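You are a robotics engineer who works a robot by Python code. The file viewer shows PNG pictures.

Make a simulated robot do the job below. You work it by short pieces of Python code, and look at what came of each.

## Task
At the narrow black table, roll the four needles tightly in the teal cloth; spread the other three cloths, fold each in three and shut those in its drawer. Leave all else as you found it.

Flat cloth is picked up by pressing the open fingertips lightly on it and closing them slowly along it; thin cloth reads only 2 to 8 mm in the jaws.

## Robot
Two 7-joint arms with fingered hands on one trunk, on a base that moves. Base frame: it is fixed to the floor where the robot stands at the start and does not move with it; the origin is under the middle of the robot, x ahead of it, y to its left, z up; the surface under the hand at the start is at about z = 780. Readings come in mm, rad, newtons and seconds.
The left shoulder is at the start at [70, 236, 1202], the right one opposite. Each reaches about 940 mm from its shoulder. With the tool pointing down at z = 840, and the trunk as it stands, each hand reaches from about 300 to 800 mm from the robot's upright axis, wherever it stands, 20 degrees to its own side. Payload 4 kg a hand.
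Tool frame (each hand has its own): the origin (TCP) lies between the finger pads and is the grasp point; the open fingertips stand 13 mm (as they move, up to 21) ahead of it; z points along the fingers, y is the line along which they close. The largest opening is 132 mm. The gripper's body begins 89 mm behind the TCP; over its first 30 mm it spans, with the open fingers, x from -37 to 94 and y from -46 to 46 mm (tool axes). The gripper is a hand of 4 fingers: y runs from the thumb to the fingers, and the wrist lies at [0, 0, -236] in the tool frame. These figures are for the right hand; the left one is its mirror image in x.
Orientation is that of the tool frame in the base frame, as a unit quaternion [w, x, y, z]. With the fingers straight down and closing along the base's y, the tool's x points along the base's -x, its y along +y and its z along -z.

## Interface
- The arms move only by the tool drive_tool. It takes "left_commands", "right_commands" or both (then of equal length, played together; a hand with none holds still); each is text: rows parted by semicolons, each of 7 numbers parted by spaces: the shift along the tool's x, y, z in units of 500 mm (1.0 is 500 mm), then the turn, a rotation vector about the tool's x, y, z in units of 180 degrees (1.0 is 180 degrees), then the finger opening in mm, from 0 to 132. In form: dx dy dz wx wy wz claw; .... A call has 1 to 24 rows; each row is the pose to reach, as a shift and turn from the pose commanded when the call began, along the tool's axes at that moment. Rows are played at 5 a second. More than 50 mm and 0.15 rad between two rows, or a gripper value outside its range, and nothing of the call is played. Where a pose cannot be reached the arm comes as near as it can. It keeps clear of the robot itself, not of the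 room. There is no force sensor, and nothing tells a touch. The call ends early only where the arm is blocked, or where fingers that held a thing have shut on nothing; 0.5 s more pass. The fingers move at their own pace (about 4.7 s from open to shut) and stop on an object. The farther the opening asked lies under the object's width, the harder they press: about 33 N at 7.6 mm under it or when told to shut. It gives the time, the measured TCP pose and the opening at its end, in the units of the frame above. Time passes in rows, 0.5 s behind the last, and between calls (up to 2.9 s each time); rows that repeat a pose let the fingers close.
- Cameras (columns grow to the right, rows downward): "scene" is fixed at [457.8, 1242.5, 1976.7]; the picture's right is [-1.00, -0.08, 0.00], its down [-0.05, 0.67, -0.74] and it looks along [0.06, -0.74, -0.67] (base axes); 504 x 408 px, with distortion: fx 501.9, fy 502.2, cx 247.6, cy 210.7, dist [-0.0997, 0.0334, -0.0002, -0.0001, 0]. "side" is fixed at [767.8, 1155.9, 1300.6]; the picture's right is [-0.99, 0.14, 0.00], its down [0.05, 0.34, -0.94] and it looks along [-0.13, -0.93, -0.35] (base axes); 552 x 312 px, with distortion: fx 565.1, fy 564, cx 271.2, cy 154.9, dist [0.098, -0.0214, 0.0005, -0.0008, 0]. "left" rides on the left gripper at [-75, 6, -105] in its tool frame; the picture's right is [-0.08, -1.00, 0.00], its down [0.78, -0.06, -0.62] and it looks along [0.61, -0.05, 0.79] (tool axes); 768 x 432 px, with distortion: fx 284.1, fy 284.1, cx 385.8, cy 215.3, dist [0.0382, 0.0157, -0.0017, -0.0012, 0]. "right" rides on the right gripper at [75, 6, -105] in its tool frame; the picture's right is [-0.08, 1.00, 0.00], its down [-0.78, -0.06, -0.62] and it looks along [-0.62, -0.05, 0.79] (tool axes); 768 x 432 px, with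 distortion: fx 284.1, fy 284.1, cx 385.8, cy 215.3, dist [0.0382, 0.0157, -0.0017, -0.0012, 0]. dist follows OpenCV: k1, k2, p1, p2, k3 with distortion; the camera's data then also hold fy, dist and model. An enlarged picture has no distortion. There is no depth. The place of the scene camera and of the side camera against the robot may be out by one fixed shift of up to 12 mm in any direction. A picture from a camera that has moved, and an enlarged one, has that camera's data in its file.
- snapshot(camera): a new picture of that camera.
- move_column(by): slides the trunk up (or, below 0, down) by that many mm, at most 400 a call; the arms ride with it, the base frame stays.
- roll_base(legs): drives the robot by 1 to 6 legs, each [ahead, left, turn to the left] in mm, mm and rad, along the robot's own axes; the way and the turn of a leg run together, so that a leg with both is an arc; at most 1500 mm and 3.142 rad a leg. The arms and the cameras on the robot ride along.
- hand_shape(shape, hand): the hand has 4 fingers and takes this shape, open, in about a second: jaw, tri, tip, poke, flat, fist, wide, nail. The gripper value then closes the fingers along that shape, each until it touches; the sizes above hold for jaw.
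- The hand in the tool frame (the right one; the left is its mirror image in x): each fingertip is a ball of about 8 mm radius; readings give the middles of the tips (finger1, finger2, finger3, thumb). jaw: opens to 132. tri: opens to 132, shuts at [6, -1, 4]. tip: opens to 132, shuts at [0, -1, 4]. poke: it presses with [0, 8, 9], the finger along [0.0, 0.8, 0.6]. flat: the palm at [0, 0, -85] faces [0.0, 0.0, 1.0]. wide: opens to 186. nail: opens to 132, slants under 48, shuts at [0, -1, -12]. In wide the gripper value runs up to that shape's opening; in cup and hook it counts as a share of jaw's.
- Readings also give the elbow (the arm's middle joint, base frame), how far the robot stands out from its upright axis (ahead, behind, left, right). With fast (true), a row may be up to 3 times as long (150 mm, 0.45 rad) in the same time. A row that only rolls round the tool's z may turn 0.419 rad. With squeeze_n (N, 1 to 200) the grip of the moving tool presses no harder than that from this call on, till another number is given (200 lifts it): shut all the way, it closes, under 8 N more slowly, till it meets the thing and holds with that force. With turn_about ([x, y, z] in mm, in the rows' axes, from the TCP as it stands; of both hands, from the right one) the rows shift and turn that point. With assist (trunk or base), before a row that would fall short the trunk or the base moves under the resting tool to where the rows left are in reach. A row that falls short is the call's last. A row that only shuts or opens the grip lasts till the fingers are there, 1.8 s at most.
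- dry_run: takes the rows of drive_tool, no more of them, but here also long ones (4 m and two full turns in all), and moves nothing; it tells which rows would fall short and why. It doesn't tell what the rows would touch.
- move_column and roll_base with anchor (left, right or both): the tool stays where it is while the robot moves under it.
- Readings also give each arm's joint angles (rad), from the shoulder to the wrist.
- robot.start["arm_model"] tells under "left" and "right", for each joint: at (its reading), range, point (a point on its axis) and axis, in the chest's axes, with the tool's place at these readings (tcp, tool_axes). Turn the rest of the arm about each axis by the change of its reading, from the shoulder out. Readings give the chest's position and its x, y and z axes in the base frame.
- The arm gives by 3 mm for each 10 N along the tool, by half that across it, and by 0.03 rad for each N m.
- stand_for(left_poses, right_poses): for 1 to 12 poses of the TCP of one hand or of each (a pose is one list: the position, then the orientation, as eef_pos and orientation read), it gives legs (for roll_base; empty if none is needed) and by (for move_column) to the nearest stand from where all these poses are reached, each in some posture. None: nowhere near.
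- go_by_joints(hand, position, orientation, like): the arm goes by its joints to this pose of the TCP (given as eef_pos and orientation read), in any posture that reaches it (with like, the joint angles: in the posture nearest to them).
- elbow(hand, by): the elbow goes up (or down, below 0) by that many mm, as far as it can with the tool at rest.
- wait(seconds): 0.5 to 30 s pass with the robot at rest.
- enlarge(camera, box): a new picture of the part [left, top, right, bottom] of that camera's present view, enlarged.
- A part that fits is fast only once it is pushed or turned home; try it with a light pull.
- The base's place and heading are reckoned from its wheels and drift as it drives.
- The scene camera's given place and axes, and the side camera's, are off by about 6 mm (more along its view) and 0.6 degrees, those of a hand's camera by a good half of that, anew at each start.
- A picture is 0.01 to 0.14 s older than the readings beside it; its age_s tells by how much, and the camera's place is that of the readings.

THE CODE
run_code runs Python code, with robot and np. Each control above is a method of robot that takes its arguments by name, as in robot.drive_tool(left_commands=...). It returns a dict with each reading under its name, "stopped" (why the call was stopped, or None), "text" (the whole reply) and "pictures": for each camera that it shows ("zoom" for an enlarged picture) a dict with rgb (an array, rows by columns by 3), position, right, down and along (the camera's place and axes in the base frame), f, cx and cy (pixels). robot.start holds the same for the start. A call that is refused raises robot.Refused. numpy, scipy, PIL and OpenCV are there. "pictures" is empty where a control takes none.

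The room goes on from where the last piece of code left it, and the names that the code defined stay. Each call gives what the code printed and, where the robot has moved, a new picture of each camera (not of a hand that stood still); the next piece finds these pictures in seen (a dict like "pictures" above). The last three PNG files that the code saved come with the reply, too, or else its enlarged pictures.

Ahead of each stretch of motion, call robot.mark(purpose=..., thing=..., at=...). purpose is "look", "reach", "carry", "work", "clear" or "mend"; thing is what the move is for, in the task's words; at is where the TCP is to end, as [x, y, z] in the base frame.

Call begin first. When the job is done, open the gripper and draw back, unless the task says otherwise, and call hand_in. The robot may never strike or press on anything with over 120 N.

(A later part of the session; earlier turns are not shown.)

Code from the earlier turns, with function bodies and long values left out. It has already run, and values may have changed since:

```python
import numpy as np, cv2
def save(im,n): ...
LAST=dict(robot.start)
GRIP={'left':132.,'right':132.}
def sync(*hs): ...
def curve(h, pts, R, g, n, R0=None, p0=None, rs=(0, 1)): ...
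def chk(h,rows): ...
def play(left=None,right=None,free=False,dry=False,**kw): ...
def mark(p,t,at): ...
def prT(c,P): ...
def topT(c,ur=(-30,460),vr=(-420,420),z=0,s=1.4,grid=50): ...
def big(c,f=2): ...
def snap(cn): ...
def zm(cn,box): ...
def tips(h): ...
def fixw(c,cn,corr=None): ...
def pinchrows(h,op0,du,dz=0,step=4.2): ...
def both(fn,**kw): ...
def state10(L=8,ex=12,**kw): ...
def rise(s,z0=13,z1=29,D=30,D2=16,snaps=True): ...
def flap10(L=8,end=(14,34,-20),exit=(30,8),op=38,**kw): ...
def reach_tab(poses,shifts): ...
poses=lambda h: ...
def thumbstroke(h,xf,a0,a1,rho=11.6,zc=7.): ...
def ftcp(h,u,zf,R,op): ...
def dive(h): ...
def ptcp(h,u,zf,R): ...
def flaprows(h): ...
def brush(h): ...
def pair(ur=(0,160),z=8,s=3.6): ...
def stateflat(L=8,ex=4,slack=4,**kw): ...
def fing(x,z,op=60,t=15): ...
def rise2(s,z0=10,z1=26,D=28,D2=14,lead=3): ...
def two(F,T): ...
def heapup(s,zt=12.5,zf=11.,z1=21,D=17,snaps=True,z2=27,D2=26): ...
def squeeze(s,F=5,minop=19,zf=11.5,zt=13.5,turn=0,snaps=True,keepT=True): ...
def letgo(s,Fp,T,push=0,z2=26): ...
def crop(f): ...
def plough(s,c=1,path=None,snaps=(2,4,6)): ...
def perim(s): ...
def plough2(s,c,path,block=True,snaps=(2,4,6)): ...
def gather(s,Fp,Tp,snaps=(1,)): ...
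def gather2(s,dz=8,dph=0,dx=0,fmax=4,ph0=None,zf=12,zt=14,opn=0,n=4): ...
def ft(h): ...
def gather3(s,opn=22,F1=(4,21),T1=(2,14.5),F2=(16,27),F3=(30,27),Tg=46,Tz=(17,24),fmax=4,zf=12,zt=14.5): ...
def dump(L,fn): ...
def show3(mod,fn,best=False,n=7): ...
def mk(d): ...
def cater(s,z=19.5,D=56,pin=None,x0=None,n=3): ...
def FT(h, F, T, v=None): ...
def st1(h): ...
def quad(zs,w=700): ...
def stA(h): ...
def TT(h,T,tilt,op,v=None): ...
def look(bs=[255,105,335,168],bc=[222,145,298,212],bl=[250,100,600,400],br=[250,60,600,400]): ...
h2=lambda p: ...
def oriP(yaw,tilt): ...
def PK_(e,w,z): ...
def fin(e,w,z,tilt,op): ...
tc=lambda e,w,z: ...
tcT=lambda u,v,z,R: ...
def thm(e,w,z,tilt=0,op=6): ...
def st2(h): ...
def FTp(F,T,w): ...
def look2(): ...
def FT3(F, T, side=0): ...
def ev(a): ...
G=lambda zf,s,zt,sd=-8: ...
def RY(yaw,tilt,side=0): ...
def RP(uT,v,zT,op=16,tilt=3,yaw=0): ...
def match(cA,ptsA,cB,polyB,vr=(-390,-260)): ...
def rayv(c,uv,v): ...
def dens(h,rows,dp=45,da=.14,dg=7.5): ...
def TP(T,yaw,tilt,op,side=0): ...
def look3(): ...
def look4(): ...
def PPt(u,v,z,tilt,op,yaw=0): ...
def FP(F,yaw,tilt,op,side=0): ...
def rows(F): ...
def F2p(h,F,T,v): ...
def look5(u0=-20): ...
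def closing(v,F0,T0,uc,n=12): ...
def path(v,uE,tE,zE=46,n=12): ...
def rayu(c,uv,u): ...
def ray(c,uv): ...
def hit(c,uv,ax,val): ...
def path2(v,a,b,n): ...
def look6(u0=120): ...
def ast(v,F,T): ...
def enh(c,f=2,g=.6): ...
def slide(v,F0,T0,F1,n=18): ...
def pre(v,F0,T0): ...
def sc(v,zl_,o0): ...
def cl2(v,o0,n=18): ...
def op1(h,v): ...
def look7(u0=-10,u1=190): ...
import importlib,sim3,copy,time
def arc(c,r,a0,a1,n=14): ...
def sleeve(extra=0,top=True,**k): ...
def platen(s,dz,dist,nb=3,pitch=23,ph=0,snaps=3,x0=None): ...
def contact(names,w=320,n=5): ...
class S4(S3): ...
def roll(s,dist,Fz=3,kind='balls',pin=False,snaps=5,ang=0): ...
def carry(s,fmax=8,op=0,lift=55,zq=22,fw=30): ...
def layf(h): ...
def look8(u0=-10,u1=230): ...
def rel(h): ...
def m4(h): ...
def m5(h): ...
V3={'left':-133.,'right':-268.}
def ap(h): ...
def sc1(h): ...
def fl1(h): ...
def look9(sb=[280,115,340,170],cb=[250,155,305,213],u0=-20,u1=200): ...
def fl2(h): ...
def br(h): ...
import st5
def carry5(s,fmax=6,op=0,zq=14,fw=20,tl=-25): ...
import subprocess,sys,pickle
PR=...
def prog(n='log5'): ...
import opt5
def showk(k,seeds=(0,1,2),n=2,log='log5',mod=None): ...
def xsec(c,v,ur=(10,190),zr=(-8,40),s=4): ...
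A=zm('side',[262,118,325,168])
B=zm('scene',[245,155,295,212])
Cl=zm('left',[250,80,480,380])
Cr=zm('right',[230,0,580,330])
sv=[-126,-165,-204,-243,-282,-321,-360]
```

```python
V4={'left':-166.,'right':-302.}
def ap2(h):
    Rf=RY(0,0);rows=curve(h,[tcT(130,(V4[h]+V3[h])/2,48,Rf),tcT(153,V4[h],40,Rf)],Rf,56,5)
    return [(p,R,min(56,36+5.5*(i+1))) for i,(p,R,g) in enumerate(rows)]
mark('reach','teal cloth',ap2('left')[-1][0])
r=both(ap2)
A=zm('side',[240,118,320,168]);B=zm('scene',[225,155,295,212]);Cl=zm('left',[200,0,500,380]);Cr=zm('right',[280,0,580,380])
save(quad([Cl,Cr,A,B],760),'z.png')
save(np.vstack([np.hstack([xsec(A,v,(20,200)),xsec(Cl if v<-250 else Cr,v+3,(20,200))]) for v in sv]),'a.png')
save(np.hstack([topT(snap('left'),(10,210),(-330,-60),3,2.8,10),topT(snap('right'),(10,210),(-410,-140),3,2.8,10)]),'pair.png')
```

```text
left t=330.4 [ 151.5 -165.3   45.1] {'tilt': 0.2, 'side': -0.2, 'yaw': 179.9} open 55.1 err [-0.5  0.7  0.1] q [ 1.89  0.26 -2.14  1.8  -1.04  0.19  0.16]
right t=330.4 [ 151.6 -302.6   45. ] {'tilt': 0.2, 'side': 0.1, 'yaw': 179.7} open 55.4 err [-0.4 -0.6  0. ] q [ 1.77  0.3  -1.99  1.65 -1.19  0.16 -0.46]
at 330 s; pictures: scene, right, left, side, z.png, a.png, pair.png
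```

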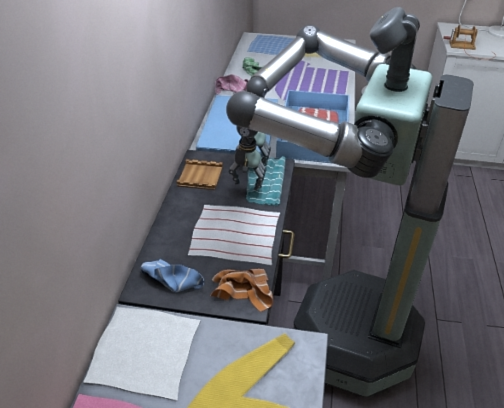

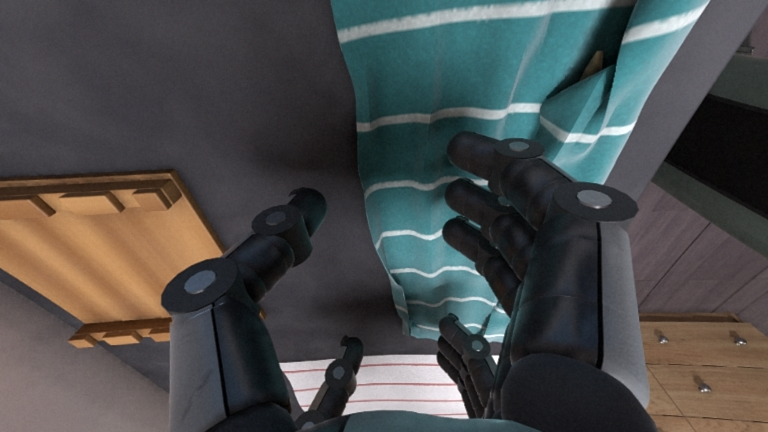

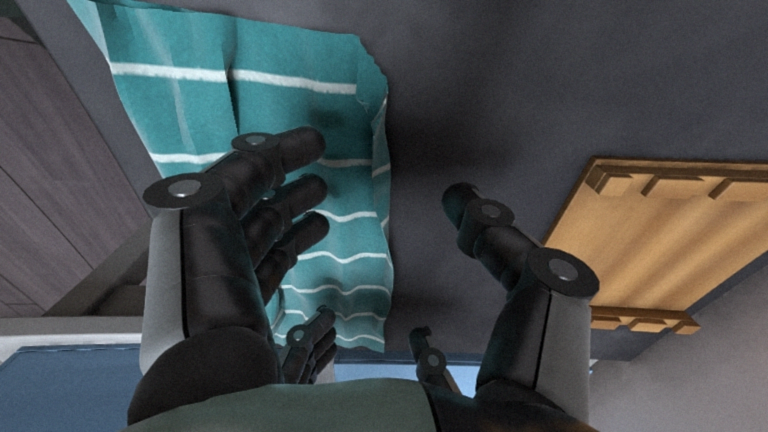

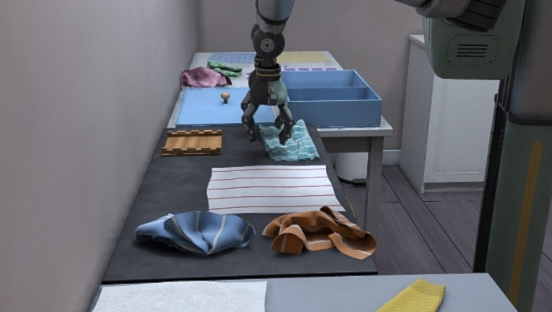

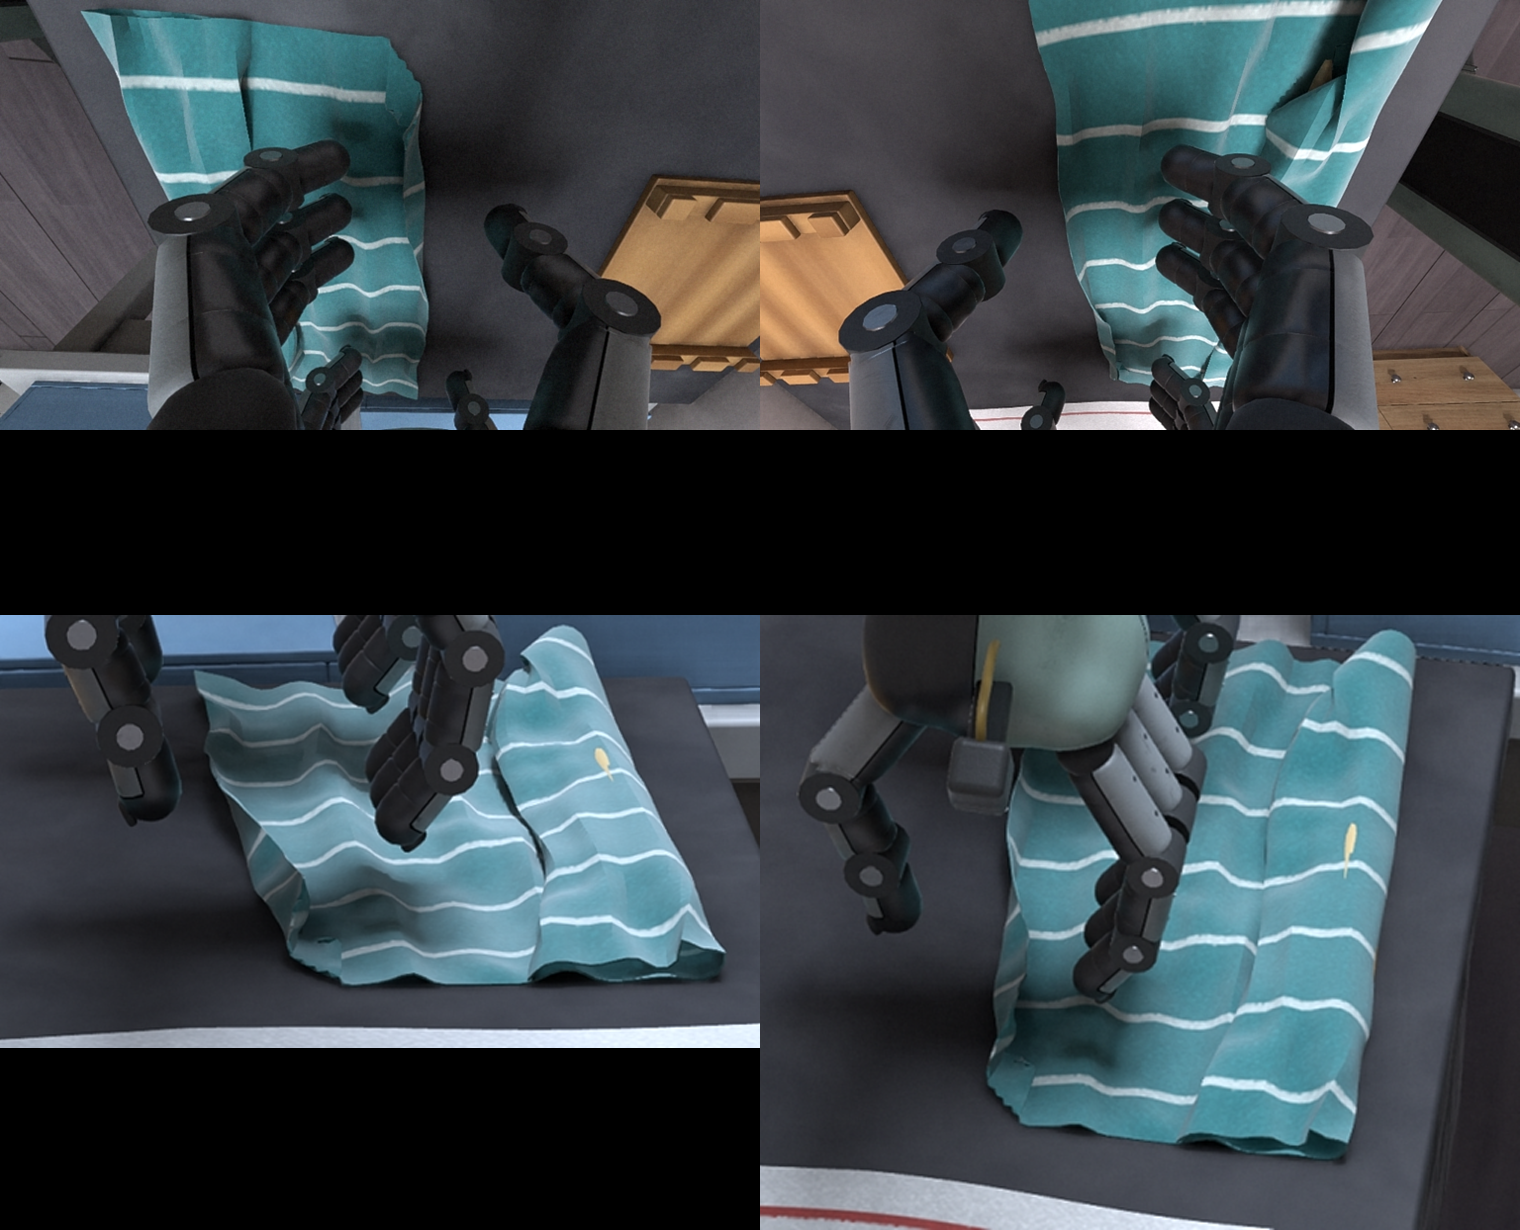

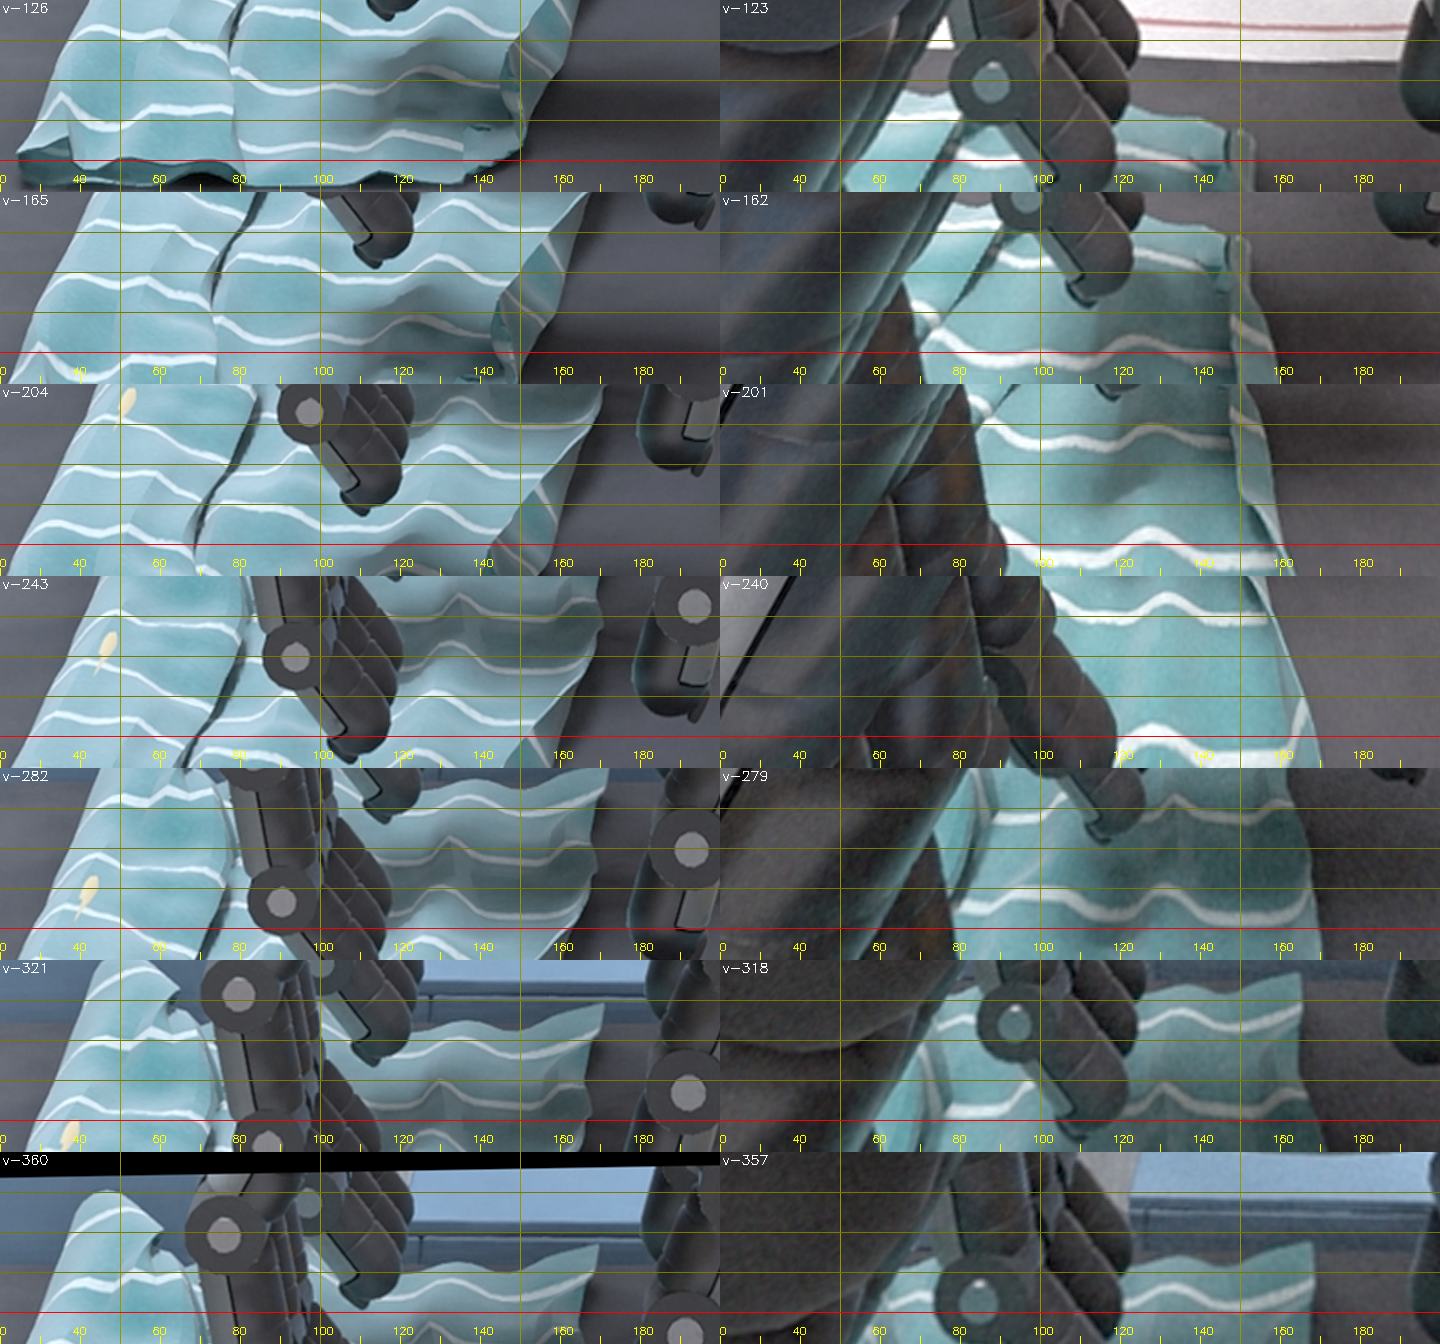

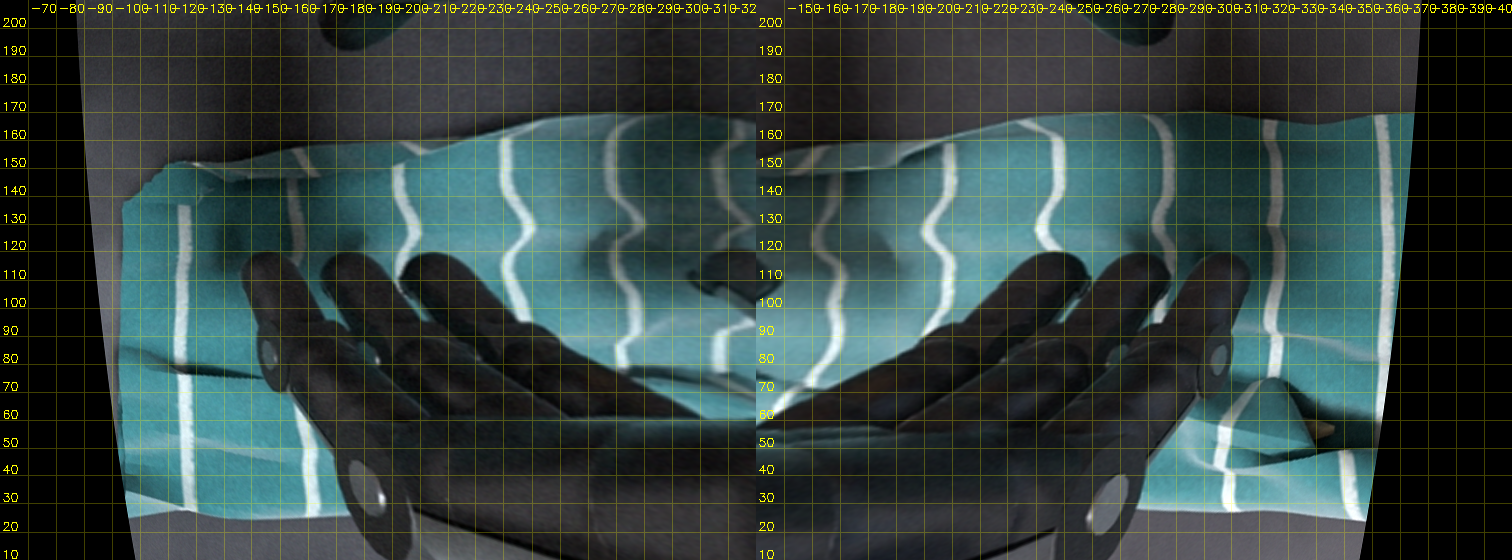

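```python
def pk(h):
    v=V4[h];f0={'left':135.,'right':130.}[h];t0={'left':184.,'right':185.}[h];rows=[]
    rows+=ast(v,[(119,34),(124,27),(f0-1,20),(f0,13),(f0,10.4)],[(187.5,34),(187,27),(t0+3,20),(t0+1,14),(t0,11.6)])
    n=8
    for i in range(1,n+1):
        s=i/n;D=(t0-f0)+(18.05-(t0-f0))*s;zT=np.interp(s,[0,.15,.45,.8,1],[11.6,11.6,14.5,17.5,18]);zF=np.interp(s,[0,.6,1],[10.4,10.4,15.5]);uF=f0+np.interp(s,[0,.6,1],[0,0,2])
        p,R,g=FT3((uF,v,zF),(uF+np.sqrt(D*D-(zT-zF)**2),v,zT));rows.append((p,R,g if i<n else 0.))
    return rows+[rows[-1]]*2
print([round(x[2]) for x in pk('right')],[round(x[2]) for x in pk('left')],chk('right',pk('right')),chk('left',pk('left')))
mark('reach','teal cloth',pk('left')[-1][0])
r=both(pk,squeeze_n=10);print(tips('left').round(1),tips('right').round(1))
save(quad([zm('left',[260,20,500,385]),zm('right',[280,0,520,380]),zm('side',[250,118,325,168]),zm('scene',[230,155,295,212])],760),'z.png')
```

```text
[50, 45, 41, 38, 37, 32, 28, 23, 19, 14, 9, 5, 0, 0, 0] [50, 45, 35, 32, 31, 27, 23, 19, 16, 12, 8, 4, 0, 0, 0] [7.617 0.04 ] [8.608 0.044]
left t=333.9 [ 144.6 -166.2   20.5] {'tilt': 4.9, 'side': -0.1, 'yaw': 179.8} open 0.0 err [ 0.1 -0.2 -0.7] q [ 1.84  0.24 -2.15  1.85 -1.03  0.03  0.22]
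right t=333.9 [ 139.5 -302.4   21.1] {'tilt': 5.0, 'side': -0.1, 'yaw': 179.7} open 7.0 err [-0.  -0.4 -0.1] q [ 1.74  0.34 -2.02  1.76 -1.13 -0.   -0.39]
[[ 143.  -143.3   14.9]
 [ 138.  -166.    12.3]
 [ 143.9 -189.5   15.8]
 [ 152.4 -166.4   16.4]] [[ 131.9 -324.9   17.9]
 [ 131.5 -301.4   16.4]
 [ 132.2 -279.2   17.8]
 [ 144.2 -302.7   21.7]]
at 334 s; pictures: scene, right, left, side, z.png
```

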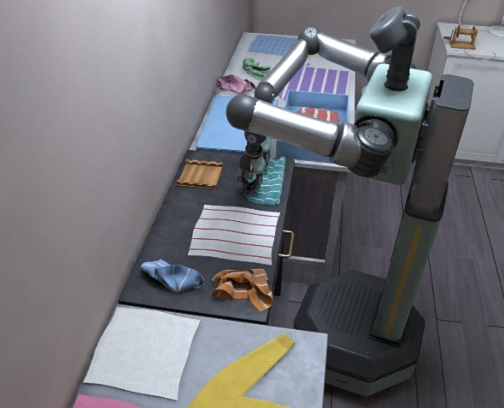

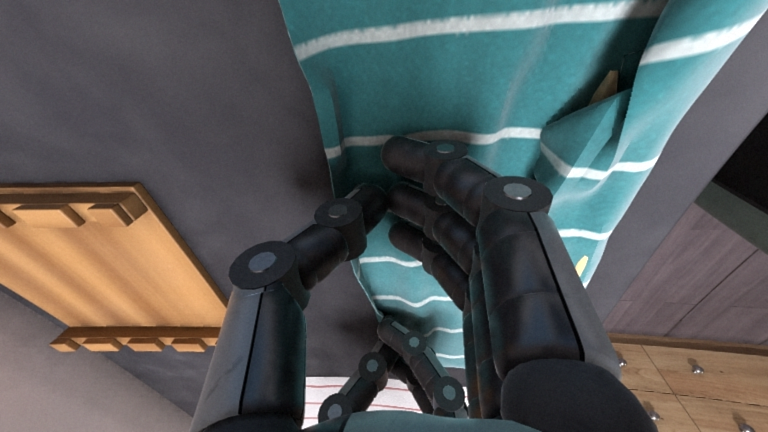

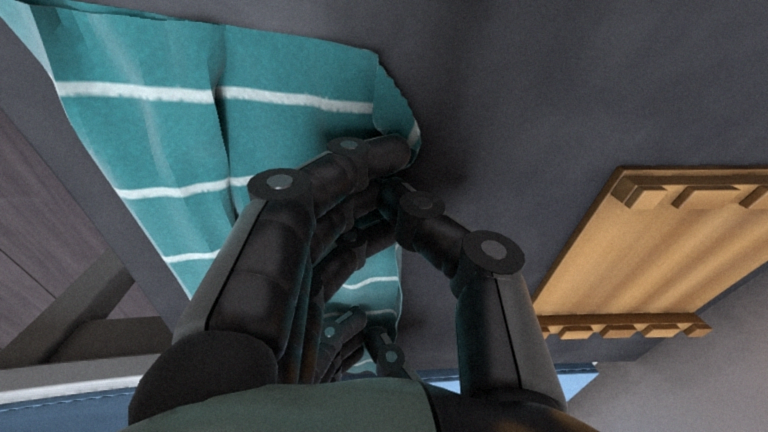

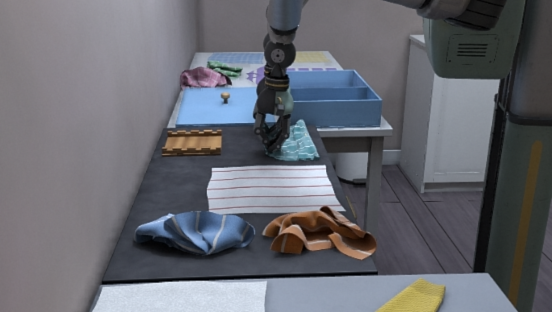

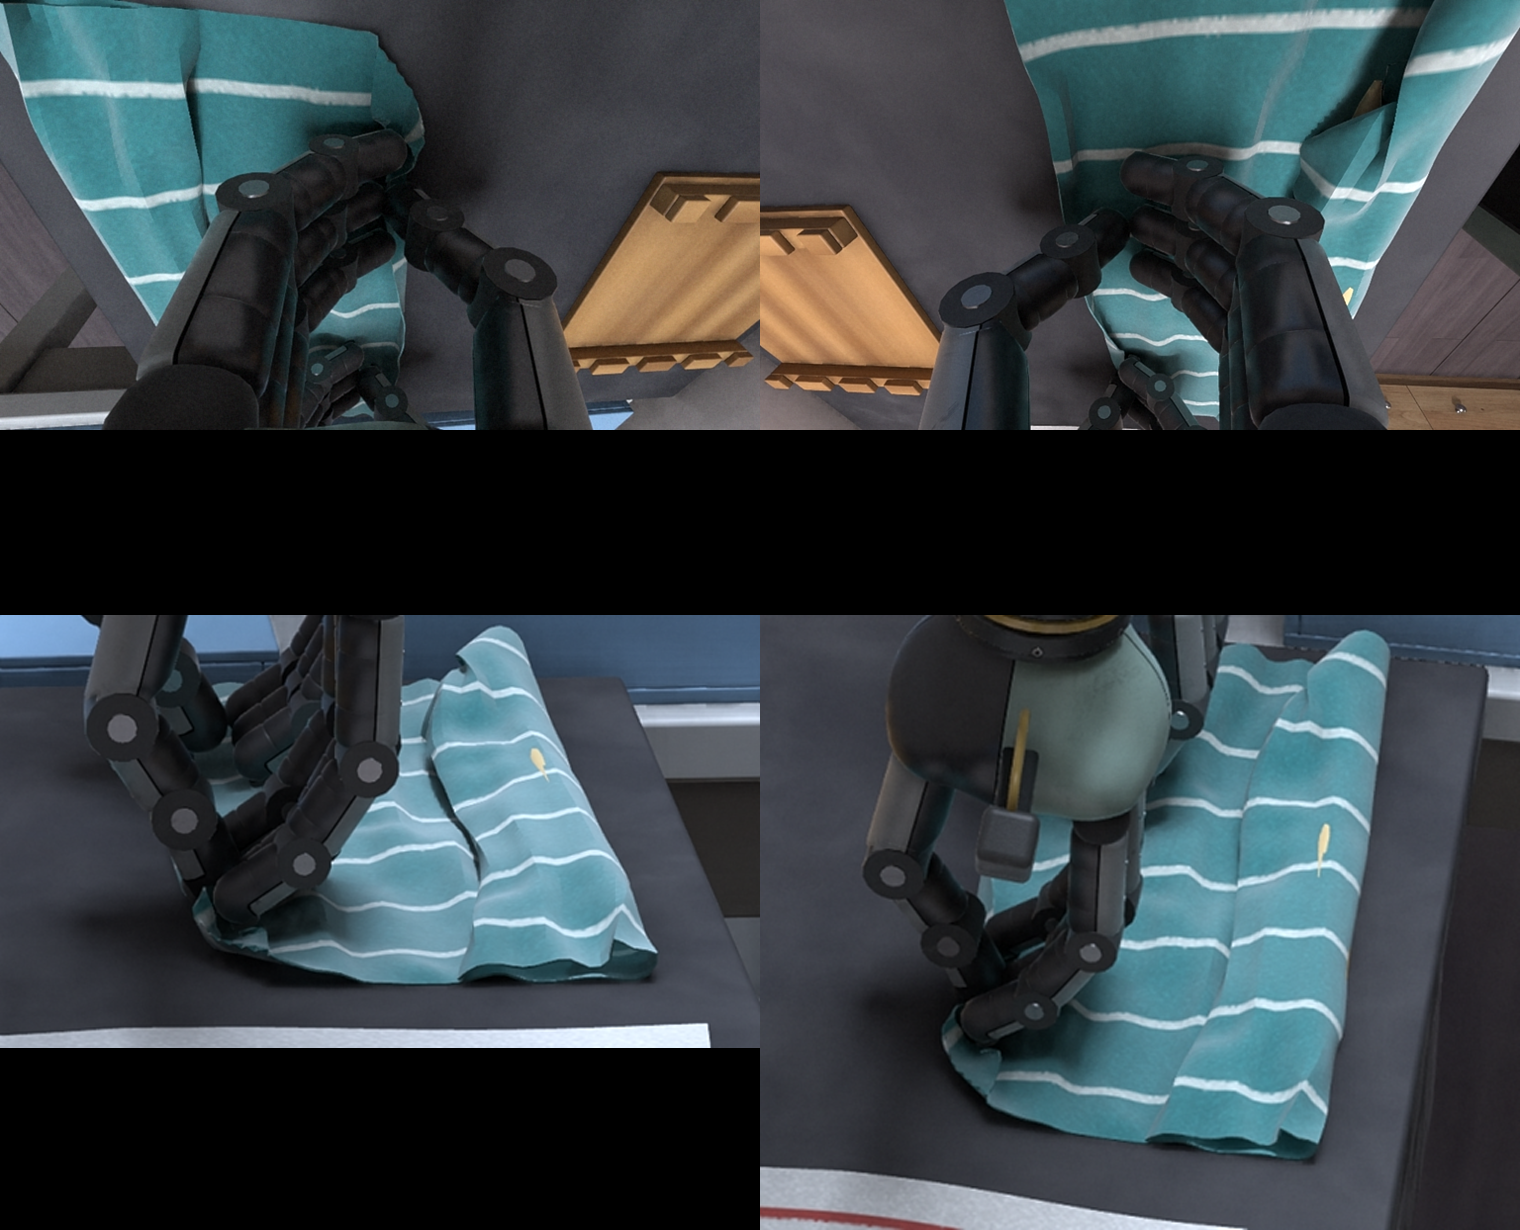

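```python
import time
look9([262,118,335,170],[235,155,300,215],-20,220)
print(tips('left').round(1),tips('right').round(1))
print(LAST['text'][:1500] if 'text' in LAST else LAST.keys())
sc=snap('scene');sd=snap('side')
save(np.vstack([np.pad(big(sc,2),((0,0),(0,96),(0,0))),big(sd,2)]),'ov.png')
```

```text
[[ 143.  -143.3   14.9]
 [ 138.  -166.    12.3]
 [ 143.9 -189.5   15.8]
 [ 152.4 -166.4   16.4]] [[ 131.9 -324.9   17.9]
 [ 131.5 -301.4   16.4]
 [ 132.2 -279.2   17.8]
 [ 144.2 -302.7   21.7]]
time_s: 333.9
left_eef_pos: [572.4, -195.0, 817.0]
left_orientation: [0.028, -0.675, 0.737, -0.032]
left_opening: 0.0
left_shape: jaw
left_fingertips: [[-22.9, 2.2, 5.4], [-0.2, 7.3, 7.6], [23.3, 1.1, 4.7], [0.2, -7.4, 4.7]]
left_joint angles: [1.841, 0.243, -2.154, 1.85, -1.026, 0.031, 0.223]
left_elbow: [565.1, 50.9, 1277.0]
right_eef_pos: [558.3, -330.5, 819.6]
right_orientation: [0.029, -0.674, 0.737, -0.033]
right_opening: 7.0
right_shape: jaw
right_fingertips: [[22.5, 7.8, 2.6], [-1.0, 8.4, 4.0], [-23.2, 7.7, 2.6], [0.3, -4.7, -0.2]]
right_joint angles: [1.738, 0.335, -2.018, 1.761, -1.126, -0.002, -0.393]
right_elbow: [371.0, -535.2, 1244.9]
left joints allow a turn about the tool's z of: [3.316, -2.793]
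right joints allow a turn about the tool's z of: [3.491, -2.793]
trunk travel left (down, up): [-681.0, 259.0]
robot x, y, heading: [88.6, -101.4, -0.318]
stands out: [570.0, 290.0, 360.0, 390.0]
chest position: [92.8, -102.3, 1201.6]
chest axes: [[0.9497, -0.3133, -0.0041], [0.3133, 0.9497, 0.0], [0.0039, -0.0013, 1.0]]
at 338 s; pictures: z.png, pair.png, ov.png
```

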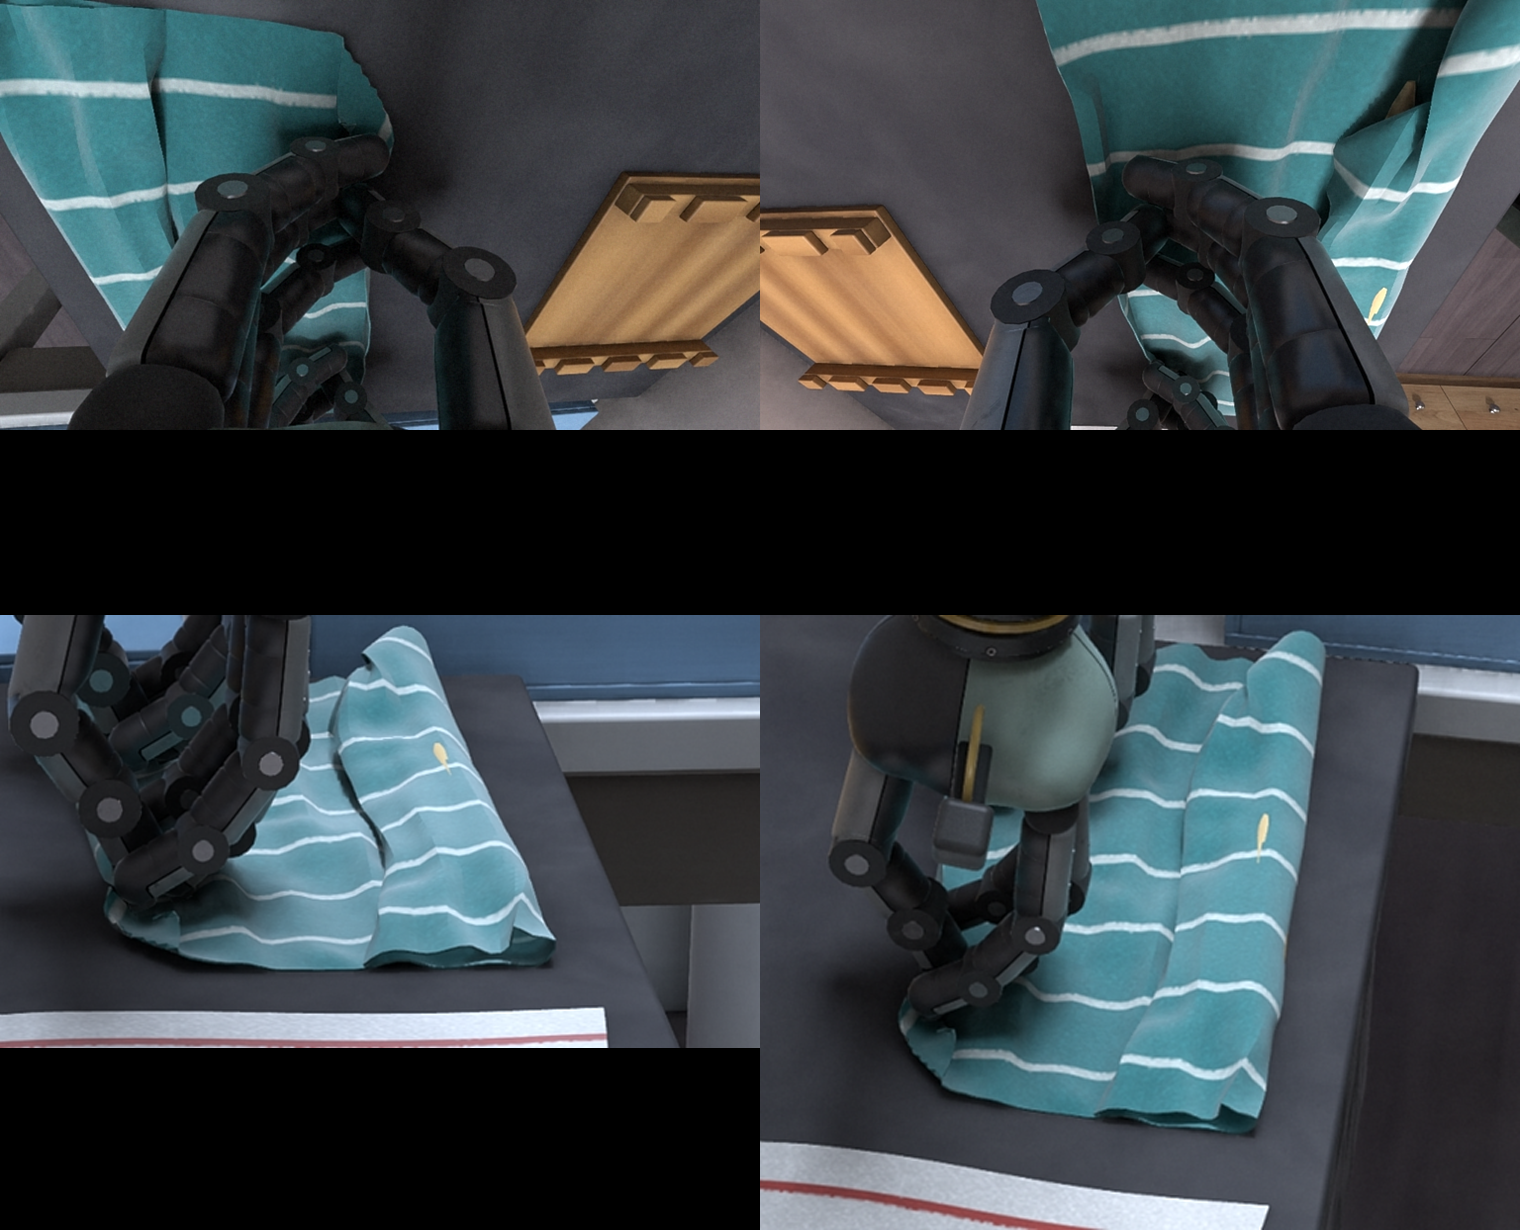

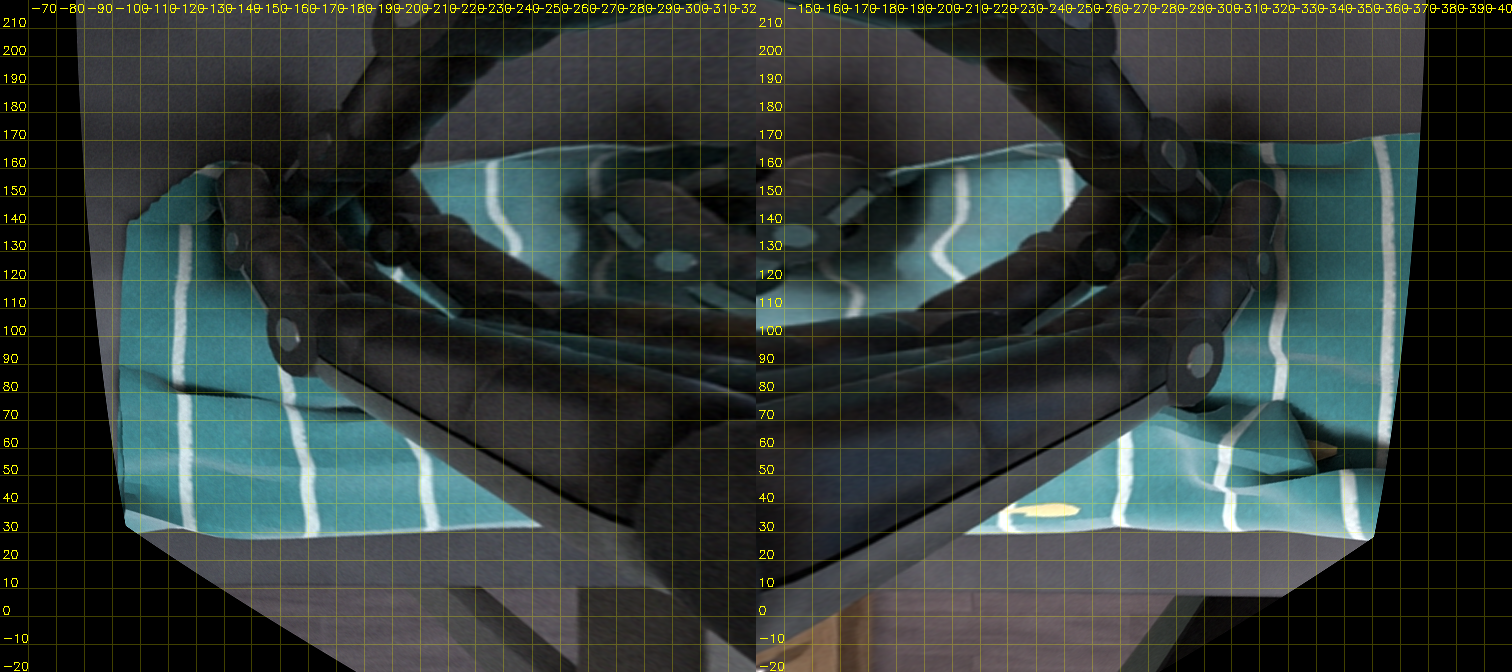

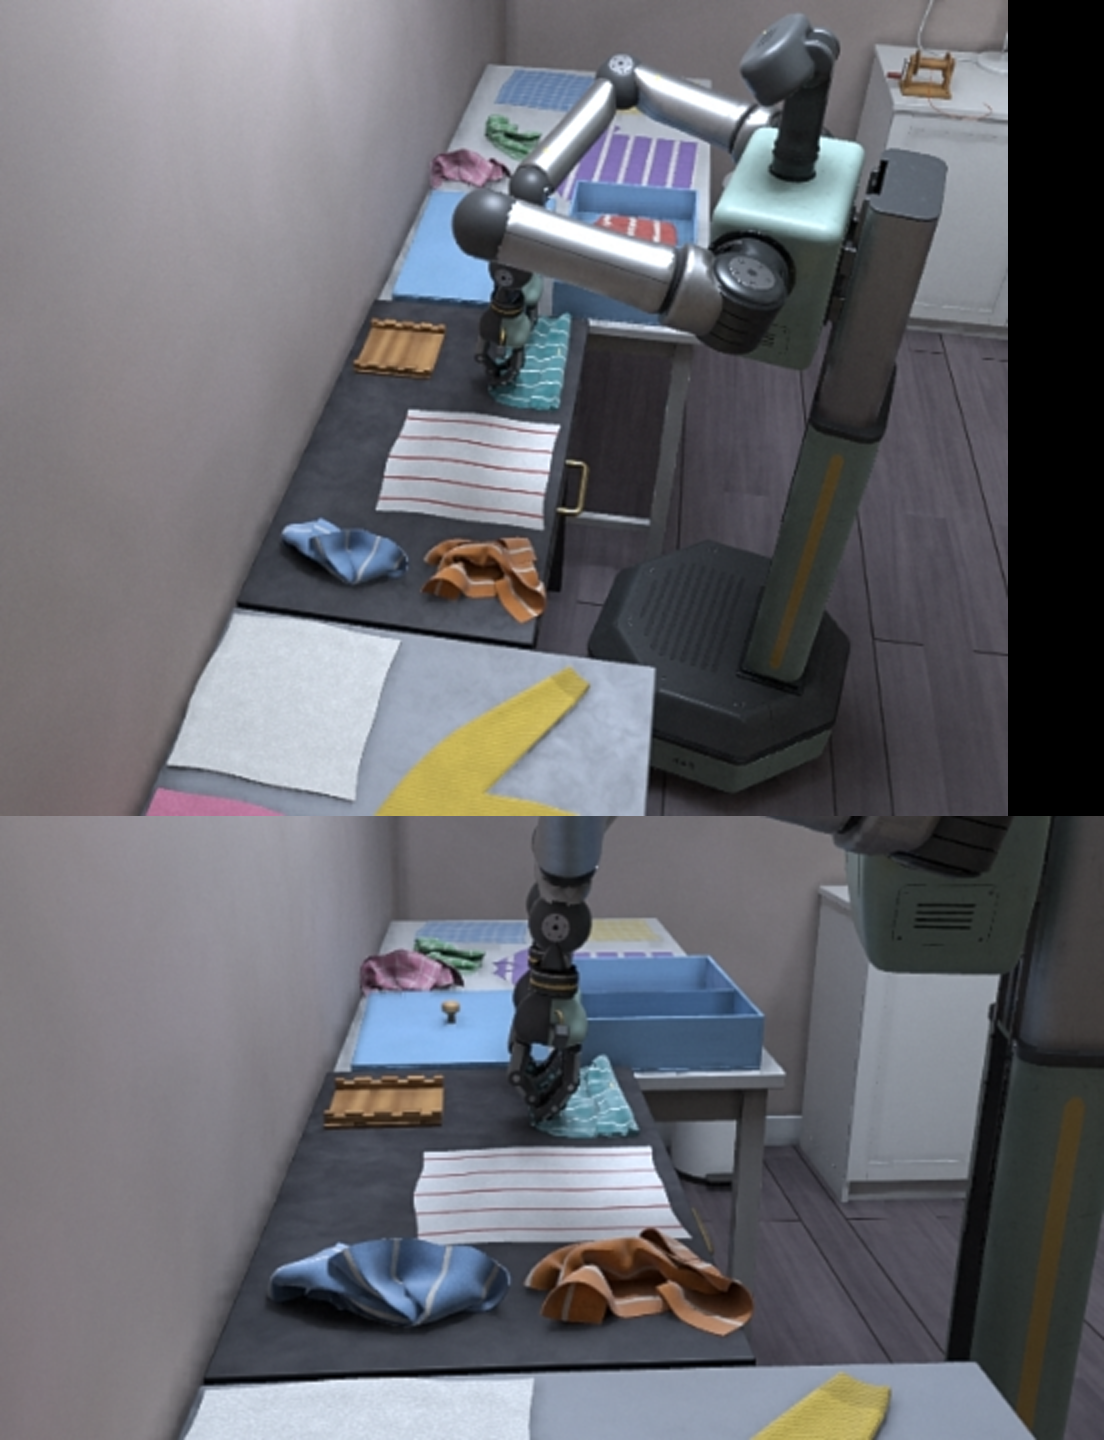

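```python
sync('right');GRIP['right']=0
mark('mend','teal cloth',[152,-302,32])
n=10
L=curve('left',[[139,-166,45],[126,-166,70]],RY(0,12),0,n)
R=curve('right',[[146,-302,33],[152,-302,34]],RY(0,0),50,n)
play(left=L,right=R,dry=True)
```

```text
{'left': array([6.443, 0.013]), 'right': array([2.489, 0.009])} 10
every row is in reach
left fingertips at the last pose, as now bent (base frame): [[560.0, -171.0, 865.0], [547.0, -193.0, 857.0], [557.0, -217.0, 865.0], [557.0, -193.0, 864.0]]
right fingertips at the last pose, as now bent (base frame): [[572.0, -355.0, 829.0], [563.0, -331.0, 824.0], [576.0, -309.0, 829.0], [575.0, -332.0, 829.0]]
at 338 s; pictures: scene, side
```

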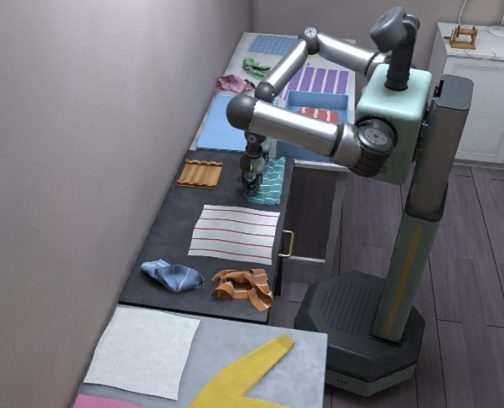

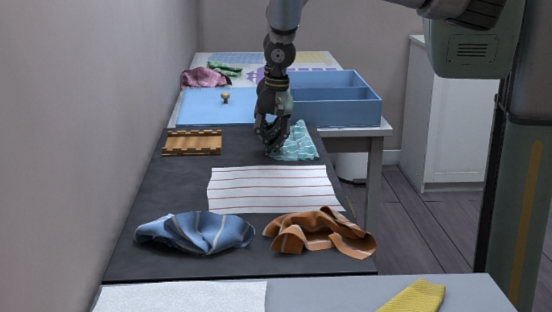

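```python
R=curve('right',[[146,-302,36],[154,-302,42]],RY(0,0),54,n)
r=play(left=L,right=R)
look9([262,108,335,170],[235,155,300,215],-20,220)
print(tips('left').round(1),tips('right').round(1))
```

```text
left t=342.9 [ 126.  -166.2   69.7] {'tilt': 11.8, 'side': 0.1, 'yaw': 179.9} open 0.0 err [-0.  -0.2 -0.3] q [ 1.96  0.22 -2.1   2.03 -1.1  -0.04  0.4 ]
right t=342.9 [ 154.6 -302.3   41.8] {'tilt': -0.0, 'side': 0.2, 'yaw': -179.8} open 54.0 err [ 0.6 -0.3 -0.2] q [ 1.76  0.29 -2.    1.62 -1.18  0.16 -0.48]
[[ 124.5 -143.9   64.9]
 [ 119.3 -166.2   61.4]
 [ 125.  -188.8   64.3]
 [ 132.4 -165.6   67.8]] [[ 120.1 -325.5   36.8]
 [ 119.3 -303.5   37.7]
 [ 120.  -279.4   37.1]
 [ 191.5 -302.7   37.1]]
at 344 s; pictures: scene, right, left, side, z.png, pair.png
```

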